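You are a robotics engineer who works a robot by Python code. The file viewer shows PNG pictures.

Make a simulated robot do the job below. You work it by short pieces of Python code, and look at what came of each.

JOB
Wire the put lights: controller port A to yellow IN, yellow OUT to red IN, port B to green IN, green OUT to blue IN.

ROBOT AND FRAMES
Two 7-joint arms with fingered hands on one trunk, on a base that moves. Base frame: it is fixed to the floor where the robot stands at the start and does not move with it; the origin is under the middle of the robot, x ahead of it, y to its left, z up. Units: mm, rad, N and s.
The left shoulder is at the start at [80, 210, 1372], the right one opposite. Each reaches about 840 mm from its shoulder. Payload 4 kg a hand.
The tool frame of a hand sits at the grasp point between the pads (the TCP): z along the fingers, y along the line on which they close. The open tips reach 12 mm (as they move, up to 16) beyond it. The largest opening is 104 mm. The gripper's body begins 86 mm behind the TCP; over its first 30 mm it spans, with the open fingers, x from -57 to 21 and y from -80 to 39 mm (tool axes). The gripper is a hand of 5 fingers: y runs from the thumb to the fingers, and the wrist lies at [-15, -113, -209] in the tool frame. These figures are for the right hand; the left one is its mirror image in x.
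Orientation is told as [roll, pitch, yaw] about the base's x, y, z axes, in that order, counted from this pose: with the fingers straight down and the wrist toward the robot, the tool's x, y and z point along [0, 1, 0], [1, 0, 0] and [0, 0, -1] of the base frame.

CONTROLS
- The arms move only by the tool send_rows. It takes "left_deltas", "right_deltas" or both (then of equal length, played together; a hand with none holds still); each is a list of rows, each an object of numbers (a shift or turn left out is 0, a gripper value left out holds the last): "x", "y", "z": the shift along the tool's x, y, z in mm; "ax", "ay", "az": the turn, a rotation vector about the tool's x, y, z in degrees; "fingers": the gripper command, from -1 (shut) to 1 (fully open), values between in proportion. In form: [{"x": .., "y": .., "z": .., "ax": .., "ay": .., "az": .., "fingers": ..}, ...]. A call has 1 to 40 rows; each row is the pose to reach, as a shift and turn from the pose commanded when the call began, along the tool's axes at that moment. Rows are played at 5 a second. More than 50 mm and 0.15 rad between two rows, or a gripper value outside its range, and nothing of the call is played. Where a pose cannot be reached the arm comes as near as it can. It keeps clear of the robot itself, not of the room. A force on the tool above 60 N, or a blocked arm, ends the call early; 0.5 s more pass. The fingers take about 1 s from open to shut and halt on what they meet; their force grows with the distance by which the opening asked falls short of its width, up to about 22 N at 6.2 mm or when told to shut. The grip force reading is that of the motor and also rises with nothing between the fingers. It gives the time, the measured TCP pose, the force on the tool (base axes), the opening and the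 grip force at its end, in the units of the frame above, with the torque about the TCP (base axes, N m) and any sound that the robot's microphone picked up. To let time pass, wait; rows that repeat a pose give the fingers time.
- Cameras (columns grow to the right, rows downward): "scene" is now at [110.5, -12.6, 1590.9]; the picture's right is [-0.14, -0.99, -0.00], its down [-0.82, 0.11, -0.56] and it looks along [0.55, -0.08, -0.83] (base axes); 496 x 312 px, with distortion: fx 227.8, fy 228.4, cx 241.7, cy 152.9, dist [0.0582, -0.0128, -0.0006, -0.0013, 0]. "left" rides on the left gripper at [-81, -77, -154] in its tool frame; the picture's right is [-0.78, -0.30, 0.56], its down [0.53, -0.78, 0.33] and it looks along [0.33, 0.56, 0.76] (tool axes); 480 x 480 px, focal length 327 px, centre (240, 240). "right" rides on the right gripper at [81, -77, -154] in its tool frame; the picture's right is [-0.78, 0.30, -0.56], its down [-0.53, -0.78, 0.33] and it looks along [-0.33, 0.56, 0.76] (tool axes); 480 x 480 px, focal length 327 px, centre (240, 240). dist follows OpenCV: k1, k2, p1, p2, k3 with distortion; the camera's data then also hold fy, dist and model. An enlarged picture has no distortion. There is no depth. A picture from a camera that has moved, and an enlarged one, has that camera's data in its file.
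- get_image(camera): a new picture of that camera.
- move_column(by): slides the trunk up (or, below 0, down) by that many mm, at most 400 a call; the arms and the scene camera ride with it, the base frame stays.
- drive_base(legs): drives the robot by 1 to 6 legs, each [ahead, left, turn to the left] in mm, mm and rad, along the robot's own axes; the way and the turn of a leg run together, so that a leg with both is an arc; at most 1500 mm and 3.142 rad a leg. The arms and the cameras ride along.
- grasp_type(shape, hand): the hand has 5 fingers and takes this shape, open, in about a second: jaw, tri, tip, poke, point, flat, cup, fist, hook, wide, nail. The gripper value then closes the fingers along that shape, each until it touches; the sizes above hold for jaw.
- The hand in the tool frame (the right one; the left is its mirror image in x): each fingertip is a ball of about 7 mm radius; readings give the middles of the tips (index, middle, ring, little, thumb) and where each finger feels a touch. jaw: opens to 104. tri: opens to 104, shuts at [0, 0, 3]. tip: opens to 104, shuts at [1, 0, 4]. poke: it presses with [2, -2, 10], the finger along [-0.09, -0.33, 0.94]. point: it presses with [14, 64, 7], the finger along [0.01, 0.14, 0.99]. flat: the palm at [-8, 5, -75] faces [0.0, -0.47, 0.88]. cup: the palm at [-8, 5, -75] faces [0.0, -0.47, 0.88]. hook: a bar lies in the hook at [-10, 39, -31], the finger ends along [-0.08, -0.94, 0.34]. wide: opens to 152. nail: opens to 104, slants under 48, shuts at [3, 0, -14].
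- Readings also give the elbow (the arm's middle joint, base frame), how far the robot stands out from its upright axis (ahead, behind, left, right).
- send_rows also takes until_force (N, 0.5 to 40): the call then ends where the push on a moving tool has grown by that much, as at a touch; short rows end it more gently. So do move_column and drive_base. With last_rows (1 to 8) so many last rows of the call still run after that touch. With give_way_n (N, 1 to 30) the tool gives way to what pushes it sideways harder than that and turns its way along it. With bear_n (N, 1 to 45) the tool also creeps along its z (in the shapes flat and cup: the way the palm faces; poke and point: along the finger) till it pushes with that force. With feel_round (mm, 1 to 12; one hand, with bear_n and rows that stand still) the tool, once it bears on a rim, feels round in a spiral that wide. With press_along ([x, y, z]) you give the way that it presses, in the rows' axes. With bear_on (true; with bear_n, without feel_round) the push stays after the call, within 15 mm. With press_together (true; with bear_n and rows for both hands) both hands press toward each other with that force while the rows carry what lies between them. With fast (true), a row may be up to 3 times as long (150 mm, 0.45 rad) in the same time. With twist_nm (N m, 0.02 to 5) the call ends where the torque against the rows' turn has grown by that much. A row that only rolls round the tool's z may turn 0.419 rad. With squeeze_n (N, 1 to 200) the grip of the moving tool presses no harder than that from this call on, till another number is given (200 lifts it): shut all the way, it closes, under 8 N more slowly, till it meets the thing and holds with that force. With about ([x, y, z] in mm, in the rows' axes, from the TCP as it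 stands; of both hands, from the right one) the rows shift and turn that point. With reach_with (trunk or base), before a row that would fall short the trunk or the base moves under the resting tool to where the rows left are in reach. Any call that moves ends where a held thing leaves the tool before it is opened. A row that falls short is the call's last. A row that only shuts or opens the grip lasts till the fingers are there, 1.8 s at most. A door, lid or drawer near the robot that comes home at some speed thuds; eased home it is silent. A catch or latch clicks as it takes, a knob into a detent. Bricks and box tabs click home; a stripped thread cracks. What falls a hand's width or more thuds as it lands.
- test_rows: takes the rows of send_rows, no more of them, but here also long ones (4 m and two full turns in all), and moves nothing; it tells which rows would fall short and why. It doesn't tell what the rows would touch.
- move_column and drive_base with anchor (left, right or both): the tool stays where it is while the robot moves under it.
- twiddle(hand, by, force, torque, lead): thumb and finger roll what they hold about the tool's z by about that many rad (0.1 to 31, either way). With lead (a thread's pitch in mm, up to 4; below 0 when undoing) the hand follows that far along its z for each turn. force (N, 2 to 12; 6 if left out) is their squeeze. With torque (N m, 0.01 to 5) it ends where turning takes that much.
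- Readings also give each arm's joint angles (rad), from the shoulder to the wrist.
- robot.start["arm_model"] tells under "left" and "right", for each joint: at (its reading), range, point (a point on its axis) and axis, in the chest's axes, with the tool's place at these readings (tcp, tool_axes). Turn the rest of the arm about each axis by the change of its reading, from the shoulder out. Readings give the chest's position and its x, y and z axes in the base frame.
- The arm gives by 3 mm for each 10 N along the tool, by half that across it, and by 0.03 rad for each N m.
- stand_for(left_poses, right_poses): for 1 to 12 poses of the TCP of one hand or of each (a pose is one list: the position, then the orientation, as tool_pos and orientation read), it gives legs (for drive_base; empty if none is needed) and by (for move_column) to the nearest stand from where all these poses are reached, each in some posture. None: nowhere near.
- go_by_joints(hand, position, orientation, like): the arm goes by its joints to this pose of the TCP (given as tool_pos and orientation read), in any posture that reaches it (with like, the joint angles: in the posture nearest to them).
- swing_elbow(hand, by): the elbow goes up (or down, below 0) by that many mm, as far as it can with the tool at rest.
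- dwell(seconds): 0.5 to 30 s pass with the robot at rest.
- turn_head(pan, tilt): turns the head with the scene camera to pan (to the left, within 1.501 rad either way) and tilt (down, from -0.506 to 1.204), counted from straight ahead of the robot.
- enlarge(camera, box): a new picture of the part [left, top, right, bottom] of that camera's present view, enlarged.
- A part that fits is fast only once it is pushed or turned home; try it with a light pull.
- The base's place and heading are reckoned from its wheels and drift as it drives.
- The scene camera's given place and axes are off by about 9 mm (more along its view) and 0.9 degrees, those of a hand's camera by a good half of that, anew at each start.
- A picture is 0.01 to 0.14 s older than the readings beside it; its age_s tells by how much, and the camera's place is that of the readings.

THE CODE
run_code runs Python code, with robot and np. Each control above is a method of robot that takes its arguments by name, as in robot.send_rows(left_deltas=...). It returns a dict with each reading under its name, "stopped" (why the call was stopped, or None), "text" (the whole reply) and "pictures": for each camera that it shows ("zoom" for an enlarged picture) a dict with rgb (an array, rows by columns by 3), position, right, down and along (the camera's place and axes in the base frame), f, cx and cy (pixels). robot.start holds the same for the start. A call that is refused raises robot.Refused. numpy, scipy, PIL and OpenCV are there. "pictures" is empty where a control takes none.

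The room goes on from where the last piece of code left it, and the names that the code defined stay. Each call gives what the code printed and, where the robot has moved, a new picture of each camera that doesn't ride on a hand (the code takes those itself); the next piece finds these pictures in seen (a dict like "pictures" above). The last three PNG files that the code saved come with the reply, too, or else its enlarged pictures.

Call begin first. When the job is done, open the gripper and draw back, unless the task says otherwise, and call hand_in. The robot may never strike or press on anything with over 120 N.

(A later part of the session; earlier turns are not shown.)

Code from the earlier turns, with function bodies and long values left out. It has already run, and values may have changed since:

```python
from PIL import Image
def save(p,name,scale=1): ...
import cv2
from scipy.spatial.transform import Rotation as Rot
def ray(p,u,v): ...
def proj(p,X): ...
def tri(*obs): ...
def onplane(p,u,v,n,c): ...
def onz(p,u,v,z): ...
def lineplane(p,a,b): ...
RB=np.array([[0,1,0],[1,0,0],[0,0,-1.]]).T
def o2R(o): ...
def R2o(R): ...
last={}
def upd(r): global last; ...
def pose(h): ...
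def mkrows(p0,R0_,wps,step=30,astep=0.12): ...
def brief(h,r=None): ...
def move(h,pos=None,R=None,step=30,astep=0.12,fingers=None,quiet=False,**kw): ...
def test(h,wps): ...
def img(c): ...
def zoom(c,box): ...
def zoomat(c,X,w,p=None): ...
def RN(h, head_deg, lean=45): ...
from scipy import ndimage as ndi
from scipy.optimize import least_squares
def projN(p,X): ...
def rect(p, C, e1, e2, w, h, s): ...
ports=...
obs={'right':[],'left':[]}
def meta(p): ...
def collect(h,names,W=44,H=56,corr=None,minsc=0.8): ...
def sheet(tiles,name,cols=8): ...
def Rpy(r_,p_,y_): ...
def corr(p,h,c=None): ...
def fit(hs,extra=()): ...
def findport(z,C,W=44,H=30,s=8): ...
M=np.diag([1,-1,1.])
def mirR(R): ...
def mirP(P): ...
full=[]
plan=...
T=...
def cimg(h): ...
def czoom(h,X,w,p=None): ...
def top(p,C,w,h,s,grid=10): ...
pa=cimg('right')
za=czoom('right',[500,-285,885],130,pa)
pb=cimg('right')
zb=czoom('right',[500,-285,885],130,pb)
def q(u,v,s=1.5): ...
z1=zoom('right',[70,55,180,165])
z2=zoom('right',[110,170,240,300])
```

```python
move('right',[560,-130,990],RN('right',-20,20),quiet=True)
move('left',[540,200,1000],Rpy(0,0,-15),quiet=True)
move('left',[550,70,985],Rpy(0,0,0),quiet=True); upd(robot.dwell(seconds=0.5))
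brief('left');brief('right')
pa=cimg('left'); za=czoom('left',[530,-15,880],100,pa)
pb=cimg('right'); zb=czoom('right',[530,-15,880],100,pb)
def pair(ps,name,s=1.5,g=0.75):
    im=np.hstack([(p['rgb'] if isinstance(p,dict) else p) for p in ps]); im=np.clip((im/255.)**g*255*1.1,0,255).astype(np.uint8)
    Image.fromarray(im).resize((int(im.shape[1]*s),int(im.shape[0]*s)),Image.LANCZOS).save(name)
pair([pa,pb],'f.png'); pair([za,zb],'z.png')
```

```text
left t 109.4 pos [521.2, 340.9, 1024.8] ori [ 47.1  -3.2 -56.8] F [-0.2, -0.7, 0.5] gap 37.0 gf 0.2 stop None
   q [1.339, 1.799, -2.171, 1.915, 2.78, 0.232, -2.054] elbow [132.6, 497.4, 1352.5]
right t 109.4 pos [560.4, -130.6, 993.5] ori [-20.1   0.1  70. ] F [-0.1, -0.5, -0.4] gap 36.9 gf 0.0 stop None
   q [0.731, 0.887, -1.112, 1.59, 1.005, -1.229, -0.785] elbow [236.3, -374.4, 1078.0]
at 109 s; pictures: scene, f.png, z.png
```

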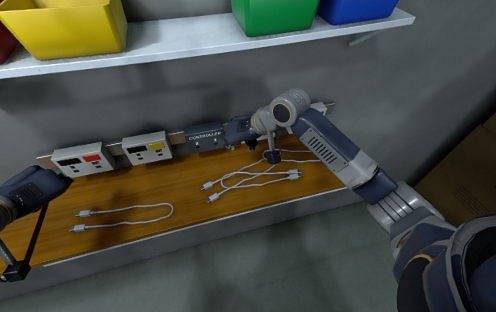

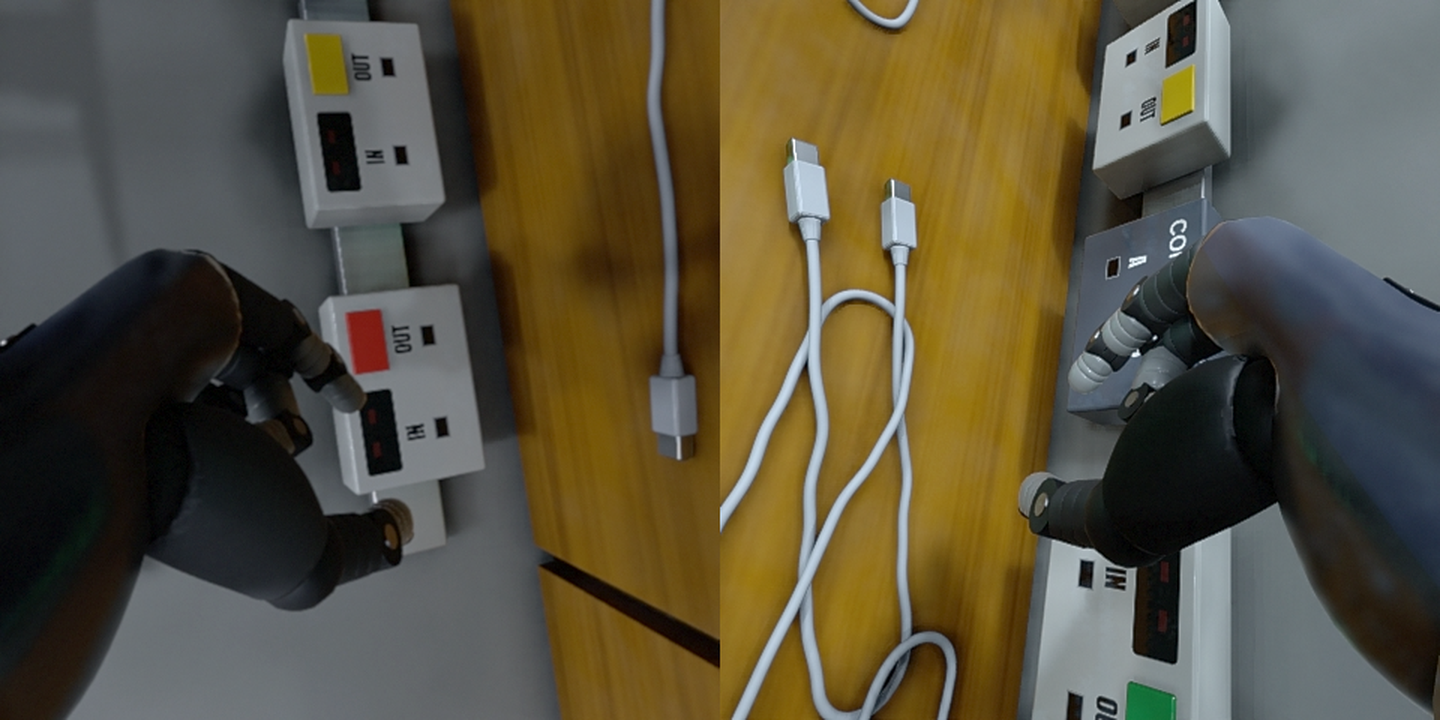

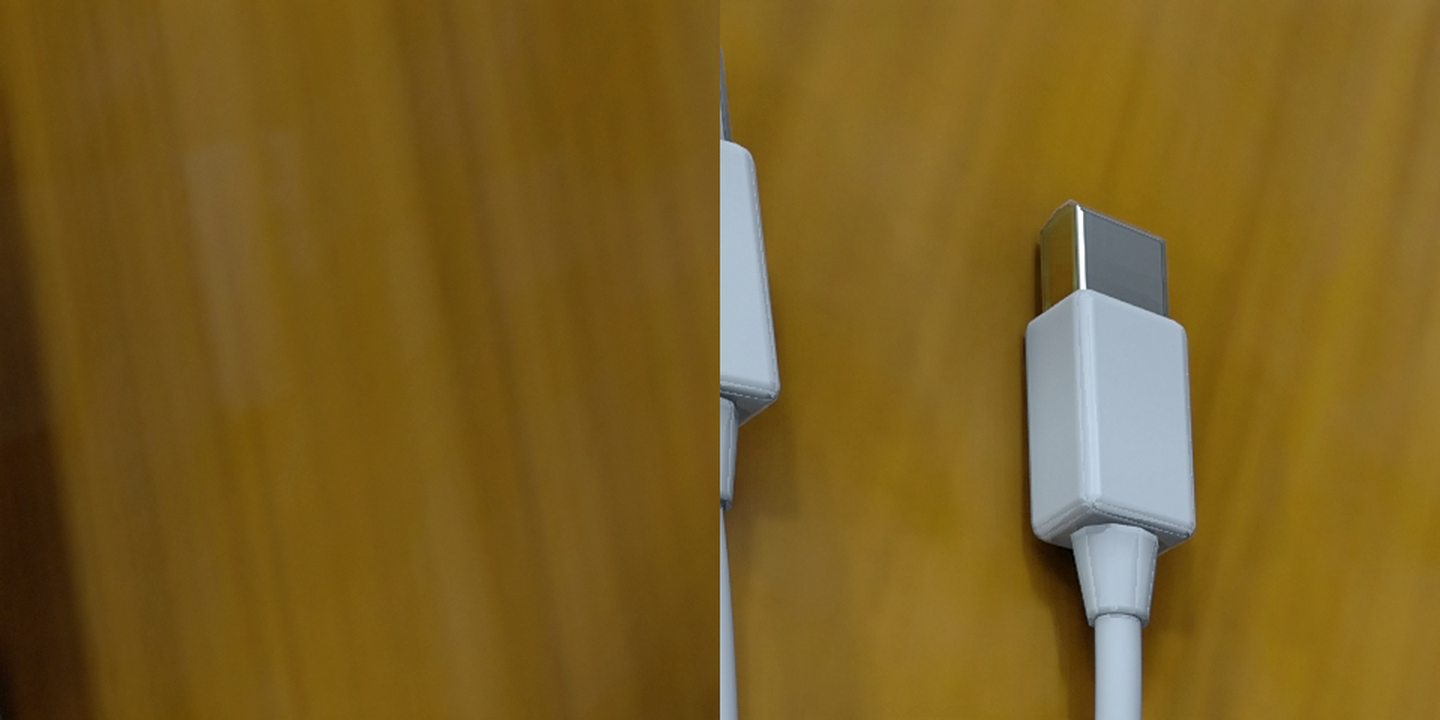

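```python
def extra(r):
    keys=set(k for k in r)
    return [l for l in r['text'].split('\n') if not any(l.startswith(s) for s in ('t:','left_','right_','trunk travel','robot x','stands out','chest','head pan','left joints allow','right joints allow'))]
def move(h,pos=None,R=None,step=30,astep=0.12,fingers=None,quiet=False,**kw):
    p0,R0_=pose(h)
    pos=p0 if pos is None else np.array(pos,float); R=R0_ if R is None else R
    rows=mkrows(p0,R0_,[(pos,R)],step,astep)
    assert len(rows)<=40,len(rows)
    if fingers is not None:
        for w in rows: w['fingers']=fingers
    r=upd(robot.send_rows(**{h+'_deltas':rows},**kw))
    p1,R1_=pose(h); e=np.linalg.norm(p1-pos); ea=np.degrees(Rot.from_matrix(R1_.T@R).magnitude())
    ex=extra(r)
    if ex: print(ex)
    if not quiet or r['stopped'] or e>8 or ea>3: brief(h)
    if (e>12 or ea>5) and not kw: raise RuntimeError('short %.1f mm %.1f deg'%(e,ea))
    return r
move('left',[440,360,1040])
r=upd(robot.swing_elbow(hand='left',by=-280)); print(extra(r)); brief('left')
```

```text
left t 110.5 pos [444.8, 360.6, 1041.4] ori [ 47.3  -3.3 -56.8] F [-0.5, 0.3, 0.5] gap 37.0 gf 0.1 stop None
   q [1.67, 1.817, -2.126, 2.11, 2.618, 0.14, -2.051] elbow [34.7, 495.0, 1354.9]
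['left hand out of reach, approached as far as the arm can: row 1']
left t 111.2 pos [445.3, 361.1, 1041.4] ori [ 47.2  -3.2 -56.8] F [0.2, 0.2, -0.5] gap 37.0 gf 0.1 stop None
   q [1.686, 1.794, -2.103, 2.108, 2.803, 0.124, -2.25] elbow [30.0, 496.9, 1349.3]
at 111 s; pictures: scene
```

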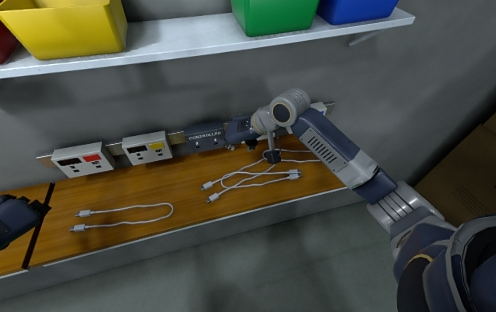

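```python
move('left',[390,400,1100])
r=upd(robot.go_by_joints(hand='left',position=[400,380,1080],orientation=[float(x) for x in R2o(RN('left',60,20))],like=[1.5,0.75,-1.1,1.8,0.9,-1.3,0.8])); print(extra(r)); brief('left')
```

```text
["left hand out of reach, approached as far as the arm can: row 1 (row 1: the arm would meet the robot's body; short by 19.0 mm and 0.0 rad)"]
left t 111.9 pos [439.6, 363.9, 1046.9] ori [ 47.2  -3.3 -56.8] F [-0.8, -1.0, 0.5] gap 37.0 gf 0.0 stop None
   q [1.723, 1.808, -2.087, 2.119, 2.794, 0.094, -2.243] elbow [18.1, 493.0, 1352.2]
Traceback (most recent call last):
  File "code19", line 2, in <module>
    move('left',[390,400,1100])
    ~~~~^^^^^^^^^^^^^^^^^^^^^^^
  File "code18", line 17, in move
    if (e>12 or ea>5) and not kw: raise RuntimeError('short %.1f mm %.1f deg'%(e,ea))
                                  ^^^^^^^^^^^^^^^^^^^^^^^^^^^^^^^^^^^^^^^^^^^^^^^^^^^
RuntimeError: short 81.1 mm 0.1 deg
at 112 s; pictures: scene
```

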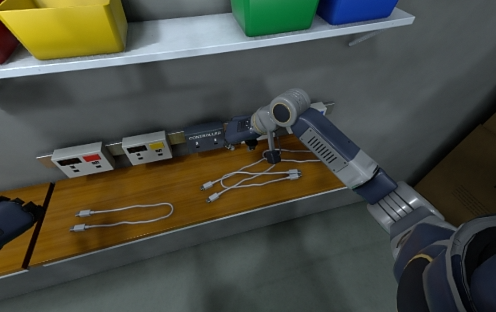

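```python
AM=robot.start['arm_model']
def FK(h,qq,full=False):
    m=AM[h]; Rr=np.eye(3); t=np.zeros(3); pts=[]
    for i in range(7):
        a=np.array(m['axis'][i]); a/=np.linalg.norm(a); p=np.array(m['point'][i])
        pts.append(Rr@p+t)
        Ri=Rot.from_rotvec(a*(qq[i]-m['at'][i])).as_matrix()
        t=Rr@(p-Ri@p)+t; Rr=Rr@Ri
    C=np.array(last['chest axes']).T; c=np.array(last['chest position'])
    P=C@(Rr@np.array(m['tcp'])+t)+c; R=C@Rr@np.array(m['tool_axes']).T
    if full: return P,R,np.array([C@p+c for p in pts])
    return P,R
def IK(h,P,R,like):
    lo,hi=np.array(AM[h]['range']).T
    def f(qq):
        p,r=FK(h,qq); return np.concatenate([(p-P),200*Rot.from_matrix(r@R.T).as_rotvec(),1.0*(qq-like)])
    s=least_squares(f,np.clip(like,lo+.01,hi-.01),bounds=(lo,hi)); return s.x,np.linalg.norm(s.fun[:6])
q0=np.array(last['left_joint angles']); print(FK('left',q0)[0],last['left_tool_pos'])
like=np.array([1.5,0.75,-1.1,1.8,0.9,-1.3,0.8])
q1,e=IK('left',np.array([420,380,1070.]),RN('left',60,20),like); print(q1.round(2).tolist(),e)
for s in np.linspace(0,1,9):
    P,R,pts=FK('left',q0+(q1-q0)*s,True); print(P,'cam',P+R@[-81,-77,-154],'wrist',pts[5],'elbow',pts[3])
```

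```text
[ 438.   364.9 1047.6] [439.6, 363.9, 1046.9]
[1.63, 1.07, -1.24, 2.06, 1.13, -1.35, -0.4] 0.010735916286362644
[ 438.   364.9 1047.6] cam [ 253.8  339.8 1088.2] wrist [ 251.3  389.2 1193.9] elbow [  18.9  495.6 1352.2]
[ 448.   306.  1065.8] cam [ 261.8  316.4 1103.7] wrist [ 266.4  380.  1201.4] elbow [  20.3  502.5 1323.4]
[ 444.8  265.1 1078.1] cam [ 262.9  302.8 1119.1] wrist [ 278.7  372.8 1211. ] elbow [  22.5  506.5 1294. ]
[ 437.2  244.5 1082.8] cam [ 261.5  297.4 1133.2] wrist [ 288.2  368.1 1222.1] elbow [  25.3  507.7 1264.4]
[ 431.4  243.8 1081.2] cam [ 260.6  297.2 1146.1] wrist [ 294.8  366.1 1233.8] elbow [  28.7  506.  1234.8]
[ 429.6  260.7 1076.9] cam [ 261.8  299.1 1158. ] wrist [ 298.6  367.  1245.4] elbow [  32.5  501.4 1205.5]
[ 430.2  292.  1073. ] cam [ 266.1  300.9 1169. ] wrist [ 299.4  371.  1256.1] elbow [  36.7  493.9 1176.9]
[ 428.6  333.4 1070.9] cam [ 274.9  302.8 1178.7] wrist [ 297.6  377.7 1265.1] elbow [  41.1  483.6 1149.3]
[ 420.  380. 1070.] cam [ 288.9  307.  1187. ] wrist [ 293.1  386.9 1271.8] elbow [  45.6  470.6 1122.9]
at 112 s; pictures: none, as the robot has not moved
```

```python
r=upd(robot.go_by_joints(hand='left',position=[420,380,1070],orientation=[float(x) for x in R2o(RN('left',60,20))],like=[float(x) for x in q1])); print(extra(r)); brief('left')
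move('left',[540,200,1000],Rpy(0,0,-15))
move('left',[550,70,985],Rpy(0,0,0)); upd(robot.dwell(seconds=0.5))
pa=cimg('left'); za=czoom('left',[530,-15,880],100,pa)
pb=cimg('right'); zb=czoom('right',[530,-15,880],100,pb)
pair([pa,pb],'f.png'); pair([za,zb],'z.png')
```

```text
[]
left t 114.7 pos [420.0, 379.6, 1070.9] ori [ 19.9  -0.1 -30. ] F [-0.5, -0.2, 0.2] gap 37.0 gf 0.1 stop None
   q [1.63, 1.037, -1.208, 2.061, 1.119, -1.384, -0.426] elbow [46.7, 463.7, 1113.1]
left t 116.8 pos [538.6, 200.1, 998.6] ori [  0.2   0.5 -15.2] F [-0.4, 0.5, 0.2] gap 37.0 gf 0.0 stop None
   q [0.911, 0.949, -1.232, 1.733, 0.761, -1.332, 0.316] elbow [212.9, 410.7, 1092.9]
left t 118.8 pos [550.7, 72.0, 985.2] ori [-0.1 -0.2  0.3] F [0.1, 0.1, 0.9] gap 37.0 gf 0.1 stop None
   q [0.442, 0.953, -1.236, 1.632, 0.41, -1.491, 0.922] elbow [287.6, 328.6, 1094.0]
at 119 s; pictures: scene, f.png, z.png
```

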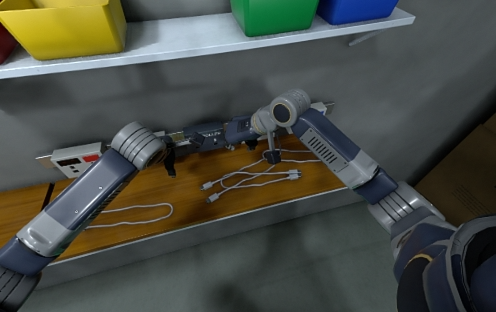

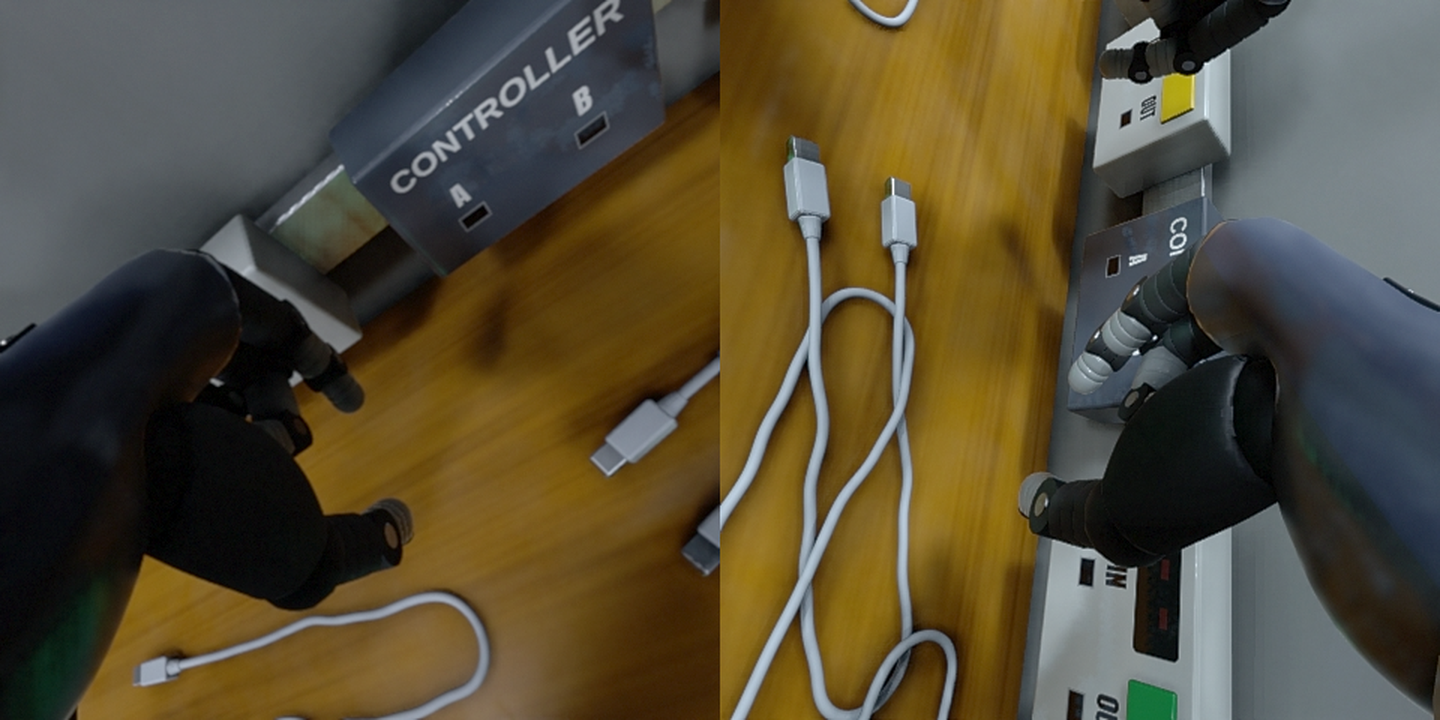

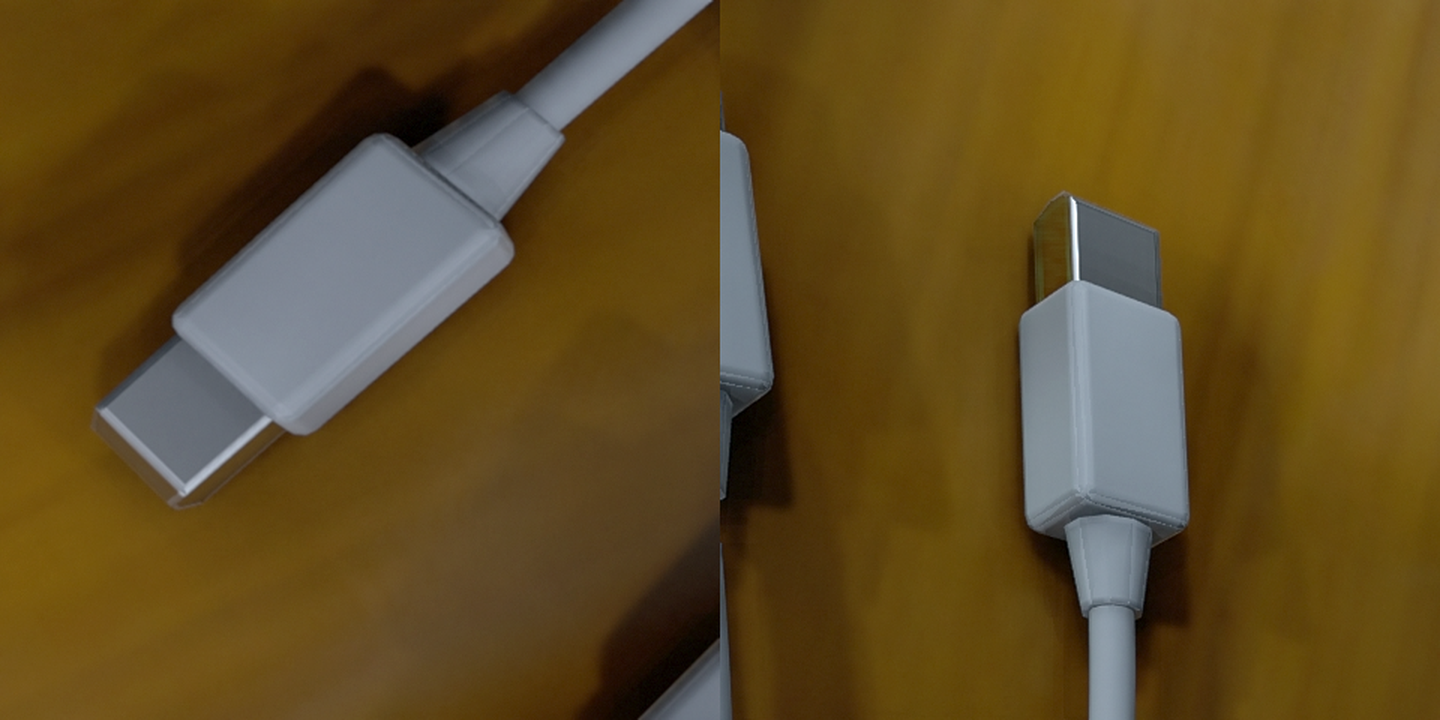

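```python
from scipy.spatial import ConvexHull
DIM=np.array([26.,14.5,12.,12.,12.,8.])  # body L,W,H, tongue L,W,H
_d=np.array([[i,j,k] for i in (0,.5,1) for j in (0,.5,1) for k in (0,.5,1) if i+j+k>0]); _d=_d/np.linalg.norm(_d,axis=1)[:,None]
SG=np.array([[i,j,k] for i in (-1,1) for j in (-1,1) for k in (-1,1)])
def parts(dim):
    L,W,H,tl,tw,th=dim; r=1.6
    body=np.array([s*(np.array([L,W,H])/2-r+r*d) for s in SG for d in _d])
    rt=0.6; ring=[(sy*(tw/2-a),sz*(th/2-b)) for sy in (-1,1) for sz in (-1,1) for a,b in ((0,rt),(rt,0))]
    tong=np.array([[x,y,z] for x in (L/2-0.5,L/2+tl-1.2) for y,z in ring]+[[L/2+tl,y-np.sign(y)*0.9,z-np.sign(z)*0.9] for y,z in ring])
    boot=np.array([[x,w*np.cos(a),w*np.sin(a)] for x,w in ((-L/2+.3,4.8),(-L/2-9,3.2)) for a in np.arange(8)*np.pi/4+np.pi/8])
    return [body,tong,boot]
def PR(x): return Rot.from_euler('ZYX',np.radians([x[3],-x[4],x[5]])).as_matrix()  # heading, nose-up pitch, roll
def hulls(p,x,dim):
    out=[]
    for P in parts(dim):
        X=P@PR(x).T+x[:3]; uv=np.array(projN(p,X)).T; out.append((P,uv,ConvexHull(uv).vertices))
    return out
def drawplug(p,x,dim=None,col=(255,0,0),s=1.5,g=0.7):
    dim=DIM if dim is None else dim
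    im=np.clip((p['rgb']/255.)**g*255*1.1,0,255).astype(np.uint8); im=cv2.resize(im,None,fx=s,fy=s,interpolation=cv2.INTER_CUBIC)
    for P,uv,v in hulls(p,x,dim): cv2.polylines(im,[np.round(((uv[v]+.5)*s-.5)*16).astype(np.int32)],True,col,1,cv2.LINE_AA,4)
    L,W,H=dim[:3]/2-0.47
    for sy in (-1,1):
      for sz in (-1,1):
        n=PR(x)@[0,sy,0]; m=PR(x)@[0,0,sz]; d=p['position']-x[:3]
        if n@d>0 and m@d>0:
            uv=np.array(projN(p,np.array([[-L,sy*W,sz*H],[L,sy*W,sz*H]])@PR(x).T+x[:3])).T
            cv2.polylines(im,[np.round(((uv+.5)*s-.5)*16).astype(np.int32)],False,(0,255,0),1,cv2.LINE_AA,4)
    return im
def fitplug(views,x,free=(0,1,2,3,4,5),fitdim=False,rng=(3,2,1.2,0.8,0.6),masks=None,prior=None,verbose=True):
    x=np.array(x,float); dim=DIM.copy(); free=list(free); xin=x.copy()
    for R_ in rng:
        S=[]
        for vi,p in enumerate(views):
            im=cv2.GaussianBlur(p['rgb'].astype(np.float32),(0,0),1.0); im=(np.clip(im,0,255)/255)**0.7*255
            Hs=hulls(p,x,dim); sc=p['f']/((x[:3]-p['position'])@p['along'])
            for k,(P,uv,v) in enumerate(Hs[:2]):
                for a_,b_ in zip(v,np.roll(v,-1)):
                    e=uv[b_]-uv[a_]; l=np.linalg.norm(e)
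                    if l<2*sc: continue
                    n=np.array([e[1],-e[0]])/l
                    for t in np.linspace(0.08,0.92,max(2,int(l/sc*1.2))):
                        c=uv[a_]+t*e
                        if not(6<c[0]<im.shape[1]-6 and 6<c[1]<im.shape[0]-6): continue
                        if any(cv2.pointPolygonTest(u2[v2].astype(np.float32),(float(c[0]),float(c[1])),True)>-0.5*sc for k2,(_,u2,v2) in enumerate(Hs) if k2!=k): continue
                        if masks and masks[vi] is not None and masks[vi][int(c[1]),int(c[0])]: continue
                        ts=np.arange(-R_*sc,R_*sc,0.25)
                        pr=np.array([ndi.map_coordinates(im[...,ch],[c[1]+ts*n[1],c[0]+ts*n[0]],order=1,mode='nearest') for ch in range(3)])
                        g=np.gradient(pr,axis=1)*4
                        gg=np.maximum(-g[2],0) if k==0 else np.abs(g[2])+0.5*np.abs(g[0])
                        j=gg.argmax()
                        if gg[j]<(4 if k==0 else 2.5) or j in (0,len(ts)-1): continue
                        S.append((vi,k,a_,b_,t,n,c+ts[j]*n,sc))
        def unp(y):
            xx=x.copy(); xx[free]=y[:len(free)]; return xx,(y[len(free):] if fitdim else dim)
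        def res(y):
            xx,dd=unp(y); Ps=parts(dd); Rm=PR(xx)
            UV=[[np.array(projN(p,P@Rm.T+xx[:3])).T for P in Ps[:2]] for p in views]
            out=[((UV[vi][k][a_]*(1-t)+UV[vi][k][b_]*t-c)@n)/sc*(1 if k==0 else 0.6) for vi,k,a_,b_,t,n,c,sc in S]
            w=np.array([.02,.02,.02,.01,.01,.01]) if prior is None else np.array(prior)
            return np.concatenate([out,((xx-xin)*w)[free]])
        y0=np.concatenate([x[free],dim]) if fitdim else x[free]
        s=least_squares(res,y0,loss='soft_l1' if R_>1.5 else 'cauchy',f_scale=0.2); x,dim=unp(s.x)
    if verbose: print('plug',x,'n',len(S),'med',np.median(np.abs(s.fun)).round(2),('dim',dim.round(2).tolist()) if fitdim else '')
    return (x,dim) if fitdim else x
X1,e=tri((za,*q(283,412)),(zb,*q(1079-720,287))); X2,e2=tri((za,*q(497,228)),(zb,*q(1086-720,497))); print(X1,e,X2,e2)
X3,e3=tri((za,*q(386,140)),(zb,*q(1183-720,515))); print(X3,e3)
c=(X1+X3)/2-[0,0,5.5]; hd=np.degrees(np.arctan2(*(X1-X2)[1::-1]))
x,dim=fitplug([za,zb],[*c,hd,0,0],fitdim=True)
Image.fromarray(np.hstack([drawplug(z,x,dim) for z in (za,zb)])).save('z.png')
```

```text
[532.2  -1.6 872. ] [0.7 0.7] [538.4 -26.9 873.6] [0.6 0.6]
[549.7 -23.6 875.2] [0.9 0.9]
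plug [542.2 -10.5 864.1 103.   -5.4   1.6] n 180 med 0.05 ('dim', [28.74, 15.17, 12.87, 10.06, 8.4, 14.58])
at 119 s; pictures: z.png
```

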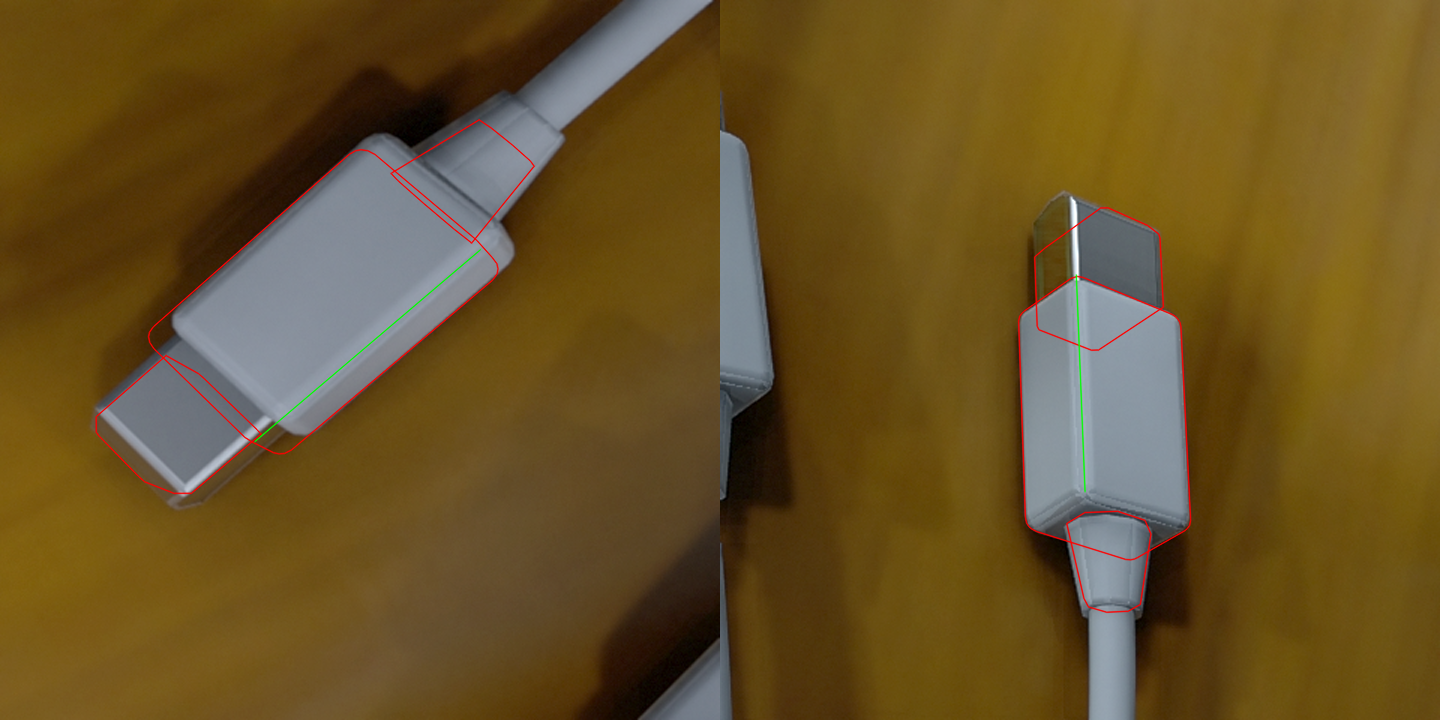

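```python
def shifted(p,o):
    q_=dict(p); q_['position']=p['position']+o[0]*p['right']+o[1]*p['down']; return q_
def fitplug(views,x,free=(0,1,2,3,4,5),fitdim=False,rng=(3,2,1.2,0.8,0.6),masks=None,prior=None,verbose=True,woff=0.15):
    x=np.array(x,float); dim=DIM.copy(); free=list(free); xin=x.copy(); nv=len(views); off=np.zeros((nv,2)); nf=len(free)
    no=2*nv if nv>1 else 0
    for R_ in rng:
        S=[]
        for vi,p0 in enumerate(views):
            p=shifted(p0,off[vi])
            im=cv2.GaussianBlur(p['rgb'].astype(np.float32),(0,0),1.0); im=(np.clip(im,0,255)/255)**0.7*255
            Hs=hulls(p,x,dim); sc=p['f']/((x[:3]-p['position'])@p['along'])
            for k,(P,uv,v) in enumerate(Hs[:2]):
                for a_,b_ in zip(v,np.roll(v,-1)):
                    e=uv[b_]-uv[a_]; l=np.linalg.norm(e)
                    if l<2*sc: continue
                    n=np.array([e[1],-e[0]])/l
                    for t in np.linspace(0.08,0.92,max(2,int(l/sc*1.2))):
                        c=uv[a_]+t*e
                        if not(6<c[0]<im.shape[1]-6 and 6<c[1]<im.shape[0]-6): continue
                        if any(cv2.pointPolygonTest(u2[v2].astype(np.float32),(float(c[0]),float(c[1])),True)>-0.5*sc for k2,(_,u2,v2) in enumerate(Hs) if k2!=k): continue
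                        if masks and masks[vi] is not None and masks[vi][int(c[1]),int(c[0])]: continue
                        ts=np.arange(-R_*sc,R_*sc,0.25)
                        pr=np.array([ndi.map_coordinates(im[...,ch],[c[1]+ts*n[1],c[0]+ts*n[0]],order=1,mode='nearest') for ch in range(3)])
                        g=np.gradient(pr,axis=1)*4
                        gg=np.maximum(-g[2],0) if k==0 else np.abs(g[2])+0.5*np.abs(g[0])
                        j=gg.argmax()
                        if gg[j]<(4 if k==0 else 2.5) or j in (0,len(ts)-1): continue
                        S.append((vi,k,a_,b_,t,n,c+ts[j]*n,sc))
        def unp(y):
            xx=x.copy(); xx[free]=y[:nf]; return xx,(y[nf:nf+no].reshape(nv,2) if no else off),(y[nf+no:] if fitdim else dim)
        def res(y):
            xx,oo,dd=unp(y); Ps=parts(dd); Rm=PR(xx)
            UV=[[np.array(projN(shifted(p,o),P@Rm.T+xx[:3])).T for P in Ps[:2]] for p,o in zip(views,oo)]
            out=[((UV[vi][k][a_]*(1-t)+UV[vi][k][b_]*t-c)@n)/sc*(1 if k==0 else 0.6) for vi,k,a_,b_,t,n,c,sc in S]
            w=np.array([.01,.01,.01,.01,.01,.01]) if prior is None else np.array(prior)
            return np.concatenate([out,((xx-xin)*w)[free],oo.ravel()*woff,(dd-DIM)*0.2])
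        y0=np.concatenate([x[free],off.ravel()[:no],dim if fitdim else []])
        s=least_squares(res,y0,loss='soft_l1' if R_>1.5 else 'cauchy',f_scale=0.2); x,off,dim=unp(s.x)
    if verbose: print('plug',x,'n',len(S),'med',np.median(np.abs(s.fun[:len(S)])).round(2),'off',off.ravel(),('dim',dim.round(2).tolist()) if fitdim else '')
    global fitviews
    fitviews=[shifted(p,o) for p,o in zip(views,off)]
    return (x,dim) if fitdim else x
def showfit(x,name='z.png',dim=None,s=1.5):
    ims=[drawplug(z,x,dim,s=s) for z in fitviews]; H=max(i.shape[0] for i in ims)
    Image.fromarray(np.hstack([np.pad(i,((0,H-i.shape[0]),(0,0),(0,0))) for i in ims])).save(name)
DIM=np.array([28.,15,12,12,12,8])
x=fitplug([za,zb],[*c,hd,0,0])
x,dim=fitplug([za,zb],x,fitdim=True,rng=(1.2,0.8,0.6)); showfit(x,dim=dim)
```

```text
plug [540.2 -14.7 874.5 103.5  -4.8  -1. ] n 190 med 0.03 off [ 1.1  0.1  3.2 -0.4] 
plug [541.4 -13.7 872.8 103.6  -6.5  -3.7] n 102 med 0.04 off [-0.  -0.4 -0.3 -0.3] ('dim', [27.8, 15.39, 12.38, 11.81, 11.98, 7.78])
at 119 s; pictures: z.png
```

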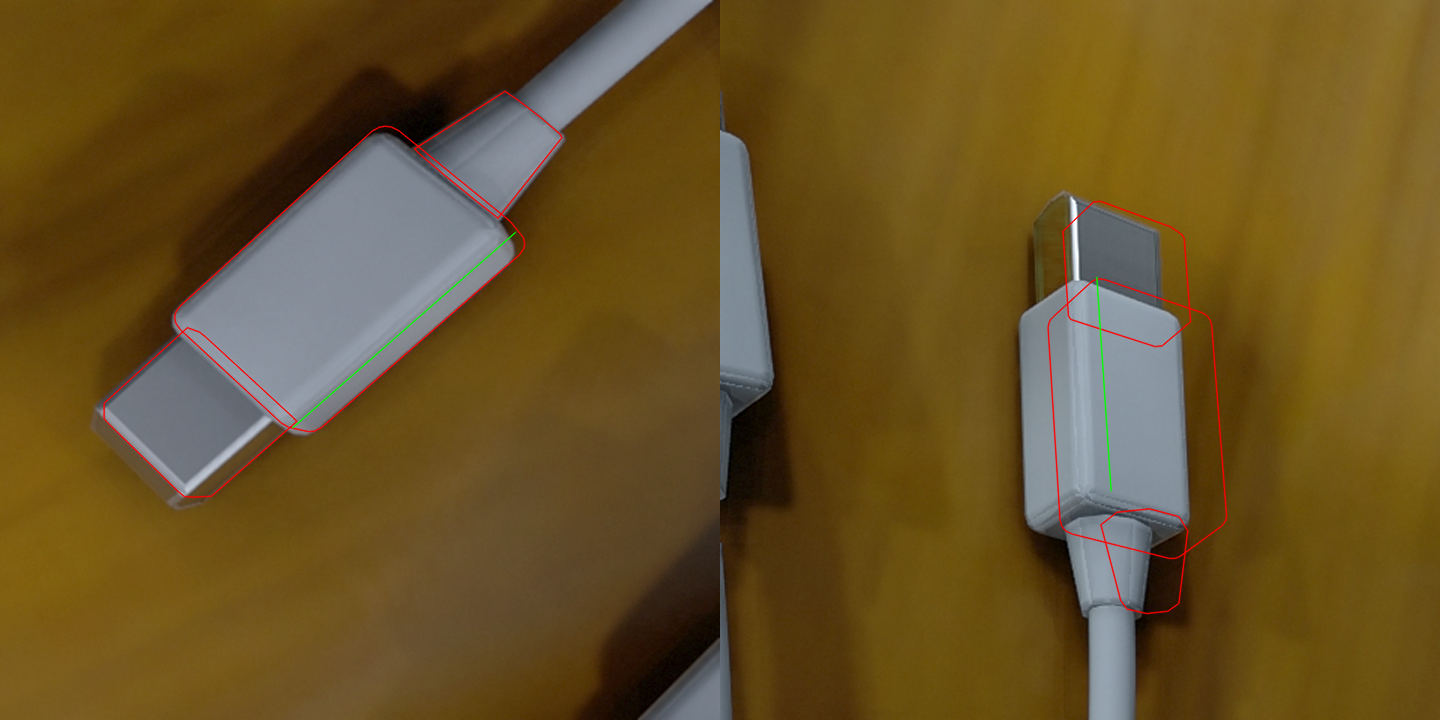

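```python
DIM=np.array([27.,15,12,12,12,8])
x,dim=fitplug([za,zb],[*c,hd,0,0],fitdim=True,free=(0,1,2,3),woff=0.4,rng=(3,2,1.5,1.2,0.8,0.6))
x,dim=fitplug([za,zb],[*c,hd,0,0],fitdim=True,woff=0.4,rng=(3,2,1.5,1.2,0.8,0.6)); showfit(x,dim=dim)
```

```text
plug [541.5 -13.1 869.8 105.2   0.    0. ] n 189 med 0.06 off [ 0.1 -0.   2.1 -0.1] ('dim', [27.33, 15.14, 12.39, 11.75, 11.79, 7.9])
plug [541.6 -12.5 868.6 103.1  -5.1  -2.8] n 184 med 0.05 off [ 0.1  0.1  1.6 -0. ] ('dim', [28.01, 15.6, 11.88, 10.58, 9.42, 13.36])
at 119 s; pictures: z.png
```

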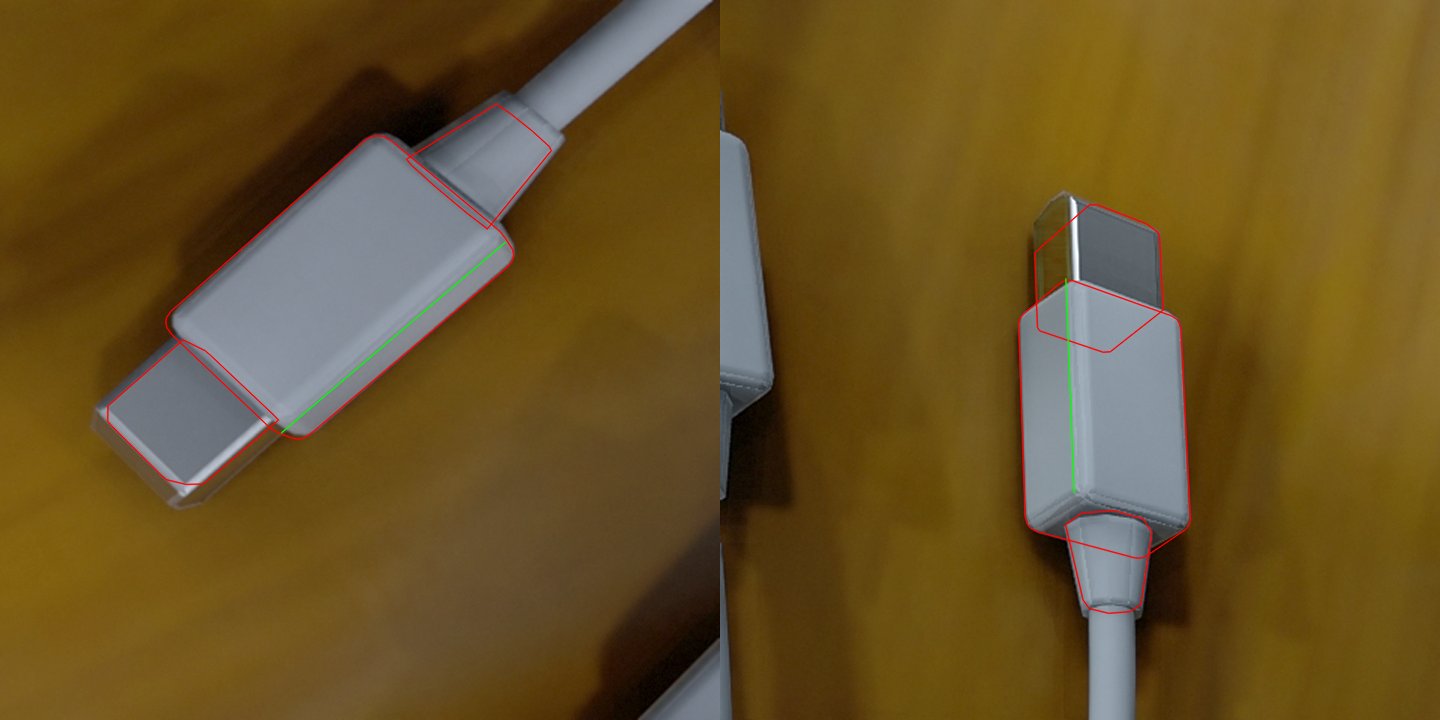

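```python
DIM=np.array([27.,15,12,12.5,12,8])
move('right',[520,-440,1020],RN('right',-20,30))
plug=np.array([541.5,-12.8,869,105,0,0.])
move('left',[541,-13,960],RN('left',105,45))
move('left',[541,-13,915],RN('left',105,45),fingers=-0.35)
upd(robot.dwell(seconds=0.5)); print(last['left_fingertips'])
pa=cimg('left'); za=czoom('left',plug[:3],100,pa)
x=fitplug([za],plug,free=(0,1,3)); 
pair([pa,drawplug(za,x,s=1,g=1)],'z.png')
```

```text
right t 122.7 pos [519.8, -436.9, 1018.0] ori [-29.9  -0.3  69.8] F [-0.2, -0.8, -0.1] gap 36.9 gf 0.0 stop None
   q [1.306, 0.941, -0.923, 1.374, 1.401, -1.422, -1.63] elbow [125.9, -439.4, 1087.8]
left t 124.7 pos [541.1, -10.5, 960.9] ori [45.  -0.2 14.8] F [0.5, 0.0, 0.0] gap 37.0 gf 0.0 stop None
   q [-0.482, 1.211, -1.335, 0.597, 0.314, -1.878, 0.99] elbow [338.7, 98.3, 1161.8]
left t 126.3 pos [542.6, -14.2, 913.0] ori [45.1 -0.2 15.4] F [0.8, -0.3, -0.4] gap 34.7 gf 0.0 stop None
   q [-0.588, 1.166, -1.312, 0.382, 0.309, -1.738, 1.023] elbow [317.4, 72.8, 1146.7]
[[0.0, 24.7, 3.5], [8.3, -4.8, -46.7], [24.8, -7.2, -55.7], [36.9, -7.7, -62.5], [-0.4, -24.9, 2.9]]
plug [541.  -12.7 869.  106.    0.    0. ] n 61 med 0.12 off [0. 0.]
at 127 s; pictures: scene, z.png
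```

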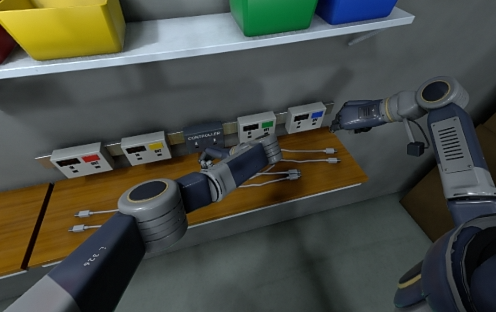

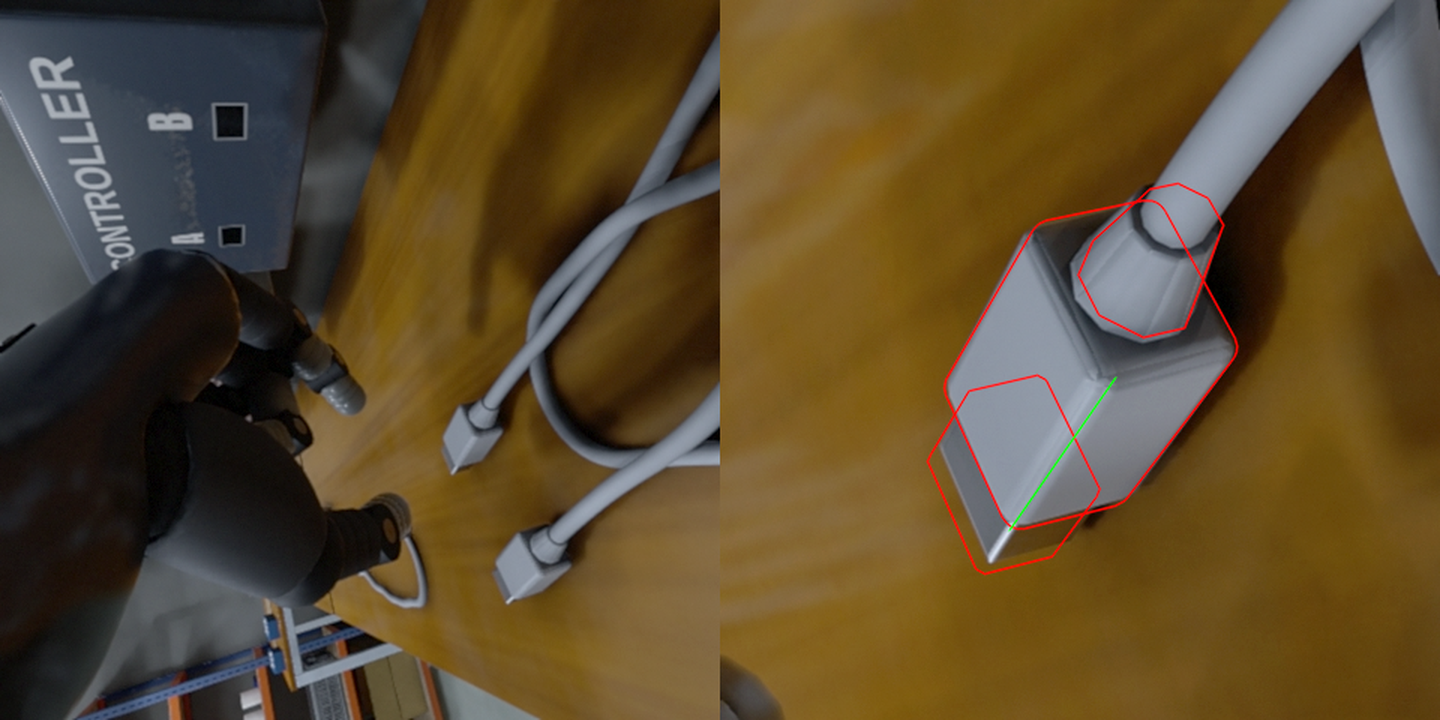

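```python
r=upd(robot.move_column(by=-60,anchor='both')); print(extra(r)); brief('left'); brief('right')
upd(robot.dwell(seconds=0.5))
def settle(h,P,R,tol=0.6,n=3):
    for i in range(n):
        p0,R0_=pose(h)
        if np.linalg.norm(p0-P)<tol and np.degrees(Rot.from_matrix(R0_.T@R).magnitude())<0.5: break
        rows=mkrows(p0,R0_,[(P,R)],10,0.05); rows+= [rows[-1]]*2
        r=upd(robot.send_rows(**{h+'_deltas':rows}))
        if r['stopped']: print(r['stopped']); break
    brief(h)
settle('left',np.array([541.7,-15,892]),RN('left',105,45))
pa=cimg('left'); za=czoom('left',plug[:3],100,pa)
x=fitplug([za],[541.3,-12.8,869.5,104,-4,0],prior=[.05,.05,.1,.01,.01,.01]); 
pair([pa,drawplug(za,x,s=1,g=1)],'z.png')
```

```text
[]
left t 128.3 pos [542.9, -14.8, 913.8] ori [45.  -0.2 15.4] F [0.6, 0.3, -0.4] gap 34.7 gf 0.1 stop None
   q [-0.492, 1.243, -1.356, 0.579, 0.353, -1.887, 0.988] elbow [338.3, 94.2, 1115.8]
right t 128.3 pos [521.8, -435.2, 1019.4] ori [-29.9  -0.5  69.9] F [0.4, 1.0, -0.1] gap 36.9 gf 0.1 stop None
   q [1.283, 1.061, -0.873, 1.4, 1.463, -1.491, -1.522] elbow [139.2, -460.1, 1055.0]
left t 131.3 pos [541.9, -13.9, 892.2] ori [44.8  0.2 14.8] F [0.1, 0.2, 0.5] gap 34.7 gf 0.1 stop None
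   q [-0.504, 1.21, -1.353, 0.548, 0.344, -1.841, 1.0] elbow [334.7, 91.8, 1106.5]
plug [541.3 -15.7 869.8 103.8  -4.   -2.4] n 65 med 0.04 off [0. 0.]
at 131 s; pictures: scene, z.png
```

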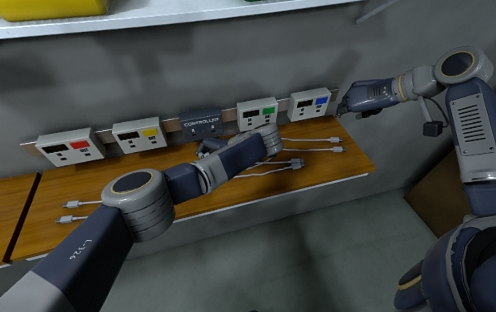

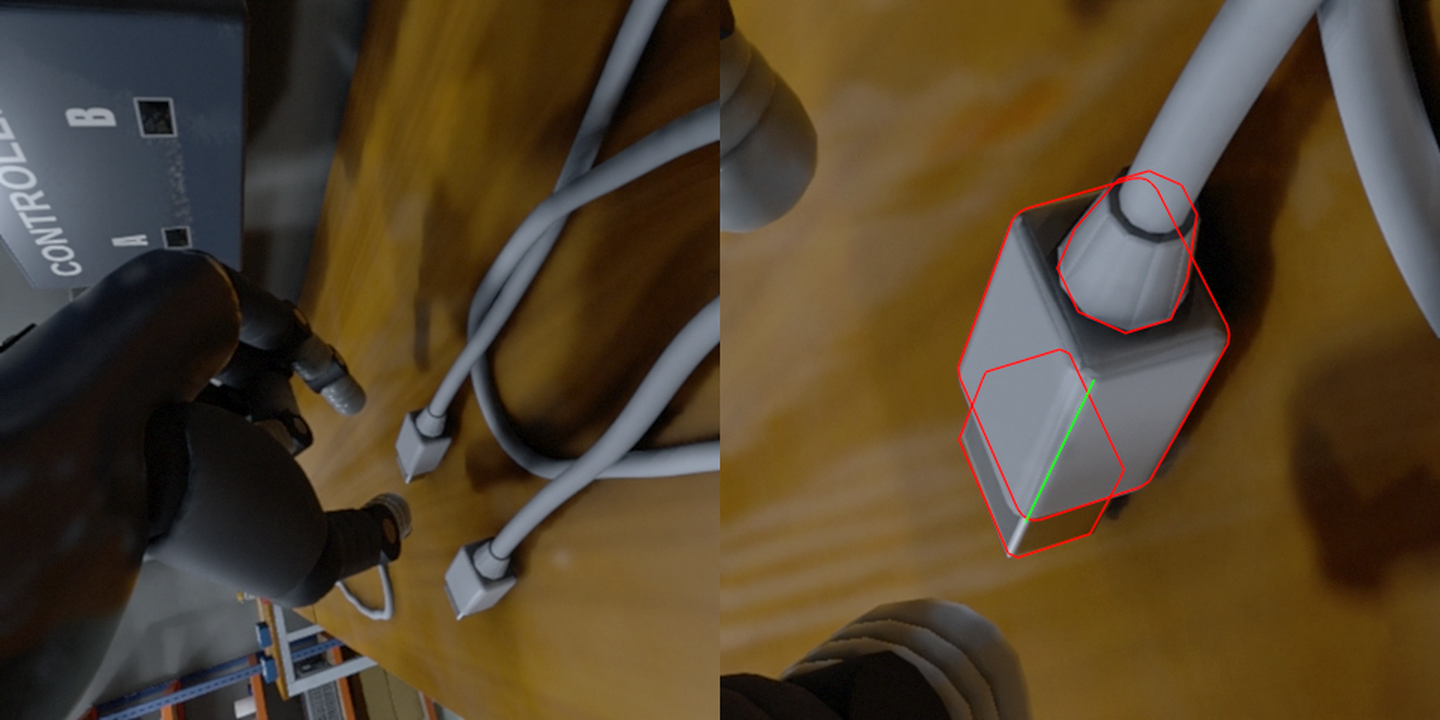

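```python
def nose(hd): return np.array([np.cos(np.radians(hd)),np.sin(np.radians(hd)),0])
Rg=RN('left',104,45); G=np.array([541.3,-13.5,0])-4.5*nose(104)
settle('left',G+[0,0,882],Rg)
r=move('left',G+[0,0,868],Rg,step=1.5,until_force=3)
print(r['text'])
pa=cimg('left'); za=czoom('left',plug[:3],120,pa)
pair([pa,za],'z.png')
```

```text
left t 134.0 pos [543.1, -18.0, 882.1] ori [44.8  0.  14. ] F [0.1, 0.9, 0.6] gap 34.7 gf 0.1 stop None
   q [-0.527, 1.199, -1.353, 0.51, 0.337, -1.806, 1.004] elbow [328.3, 85.9, 1101.8]
left t 136.2 pos [542.5, -17.0, 870.5] ori [45.1  0.3 14.1] F [-0.1, 1.1, 0.8] gap 34.7 gf 0.1 stop None
   q [-0.555, 1.187, -1.346, 0.45, 0.337, -1.772, 1.002] elbow [322.2, 82.6, 1099.8]
t: 136.2
left_tool_pos: [542.5, -17.0, 870.5]
left_orientation: [0.788, 0.006, 0.246]
left_ft_force: [-0.1, 1.1, 0.8]
left_ft_torque: [0.0, 0.0, -0.01]
left_finger_gap: 34.7
left_finger_force: 0.1
left_shape: tip
left_fingertips: [[0.0, 24.7, 3.5], [8.3, -4.8, -46.7], [24.8, -7.2, -55.7], [36.9, -7.7, -62.5], [0.1, -25.3, 2.2]]
left_touch: [[-3.0, 25.9, 12.0], -, -, -, [-3.5, -27.5, 11.7]]
left_joint angles: [-0.555, 1.187, -1.346, 0.45, 0.337, -1.772, 1.002]
left_elbow: [322.2, 82.6, 1099.8]
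right_tool_pos: [521.2, -436.8, 1018.7]
right_orientation: [-0.522, -0.009, 1.219]
right_ft_force: [0.0, 0.6, 0.4]
right_ft_torque: [0.03, 0.0, 0.01]
right_finger_gap: 36.9
right_finger_force: 0.0
right_shape: tip
right_fingertips: [[-0.8, 24.8, 4.0], [-8.9, -3.0, -46.6], [-24.3, -6.9, -55.1], [-35.7, -8.4, -62.2], [-0.4, -25.7, 3.0]]
right_joint angles: [1.283, 1.059, -0.873, 1.4, 1.461, -1.489, -1.524]
right_elbow: [139.2, -460.1, 1055.0]
left joints allow a turn about the tool's z of: [1.745, -0.175]
trunk travel left (down, up): [-587.0, 253.0]
robot x, y, heading: [-0.8, -2.7, -0.005]
stands out: [600.0, 270.0, 296.0, 568.0]
chest position: [4.0, -1.4, 1215.4]
chest axes: [[1.0, 0.0, -0.0024], [0.0, 1.0, 0.002], [0.0024, -0.002, 1.0]]
head pan, tilt: [-0.248, 0.848]
at 136 s; pictures: scene, z.png
```

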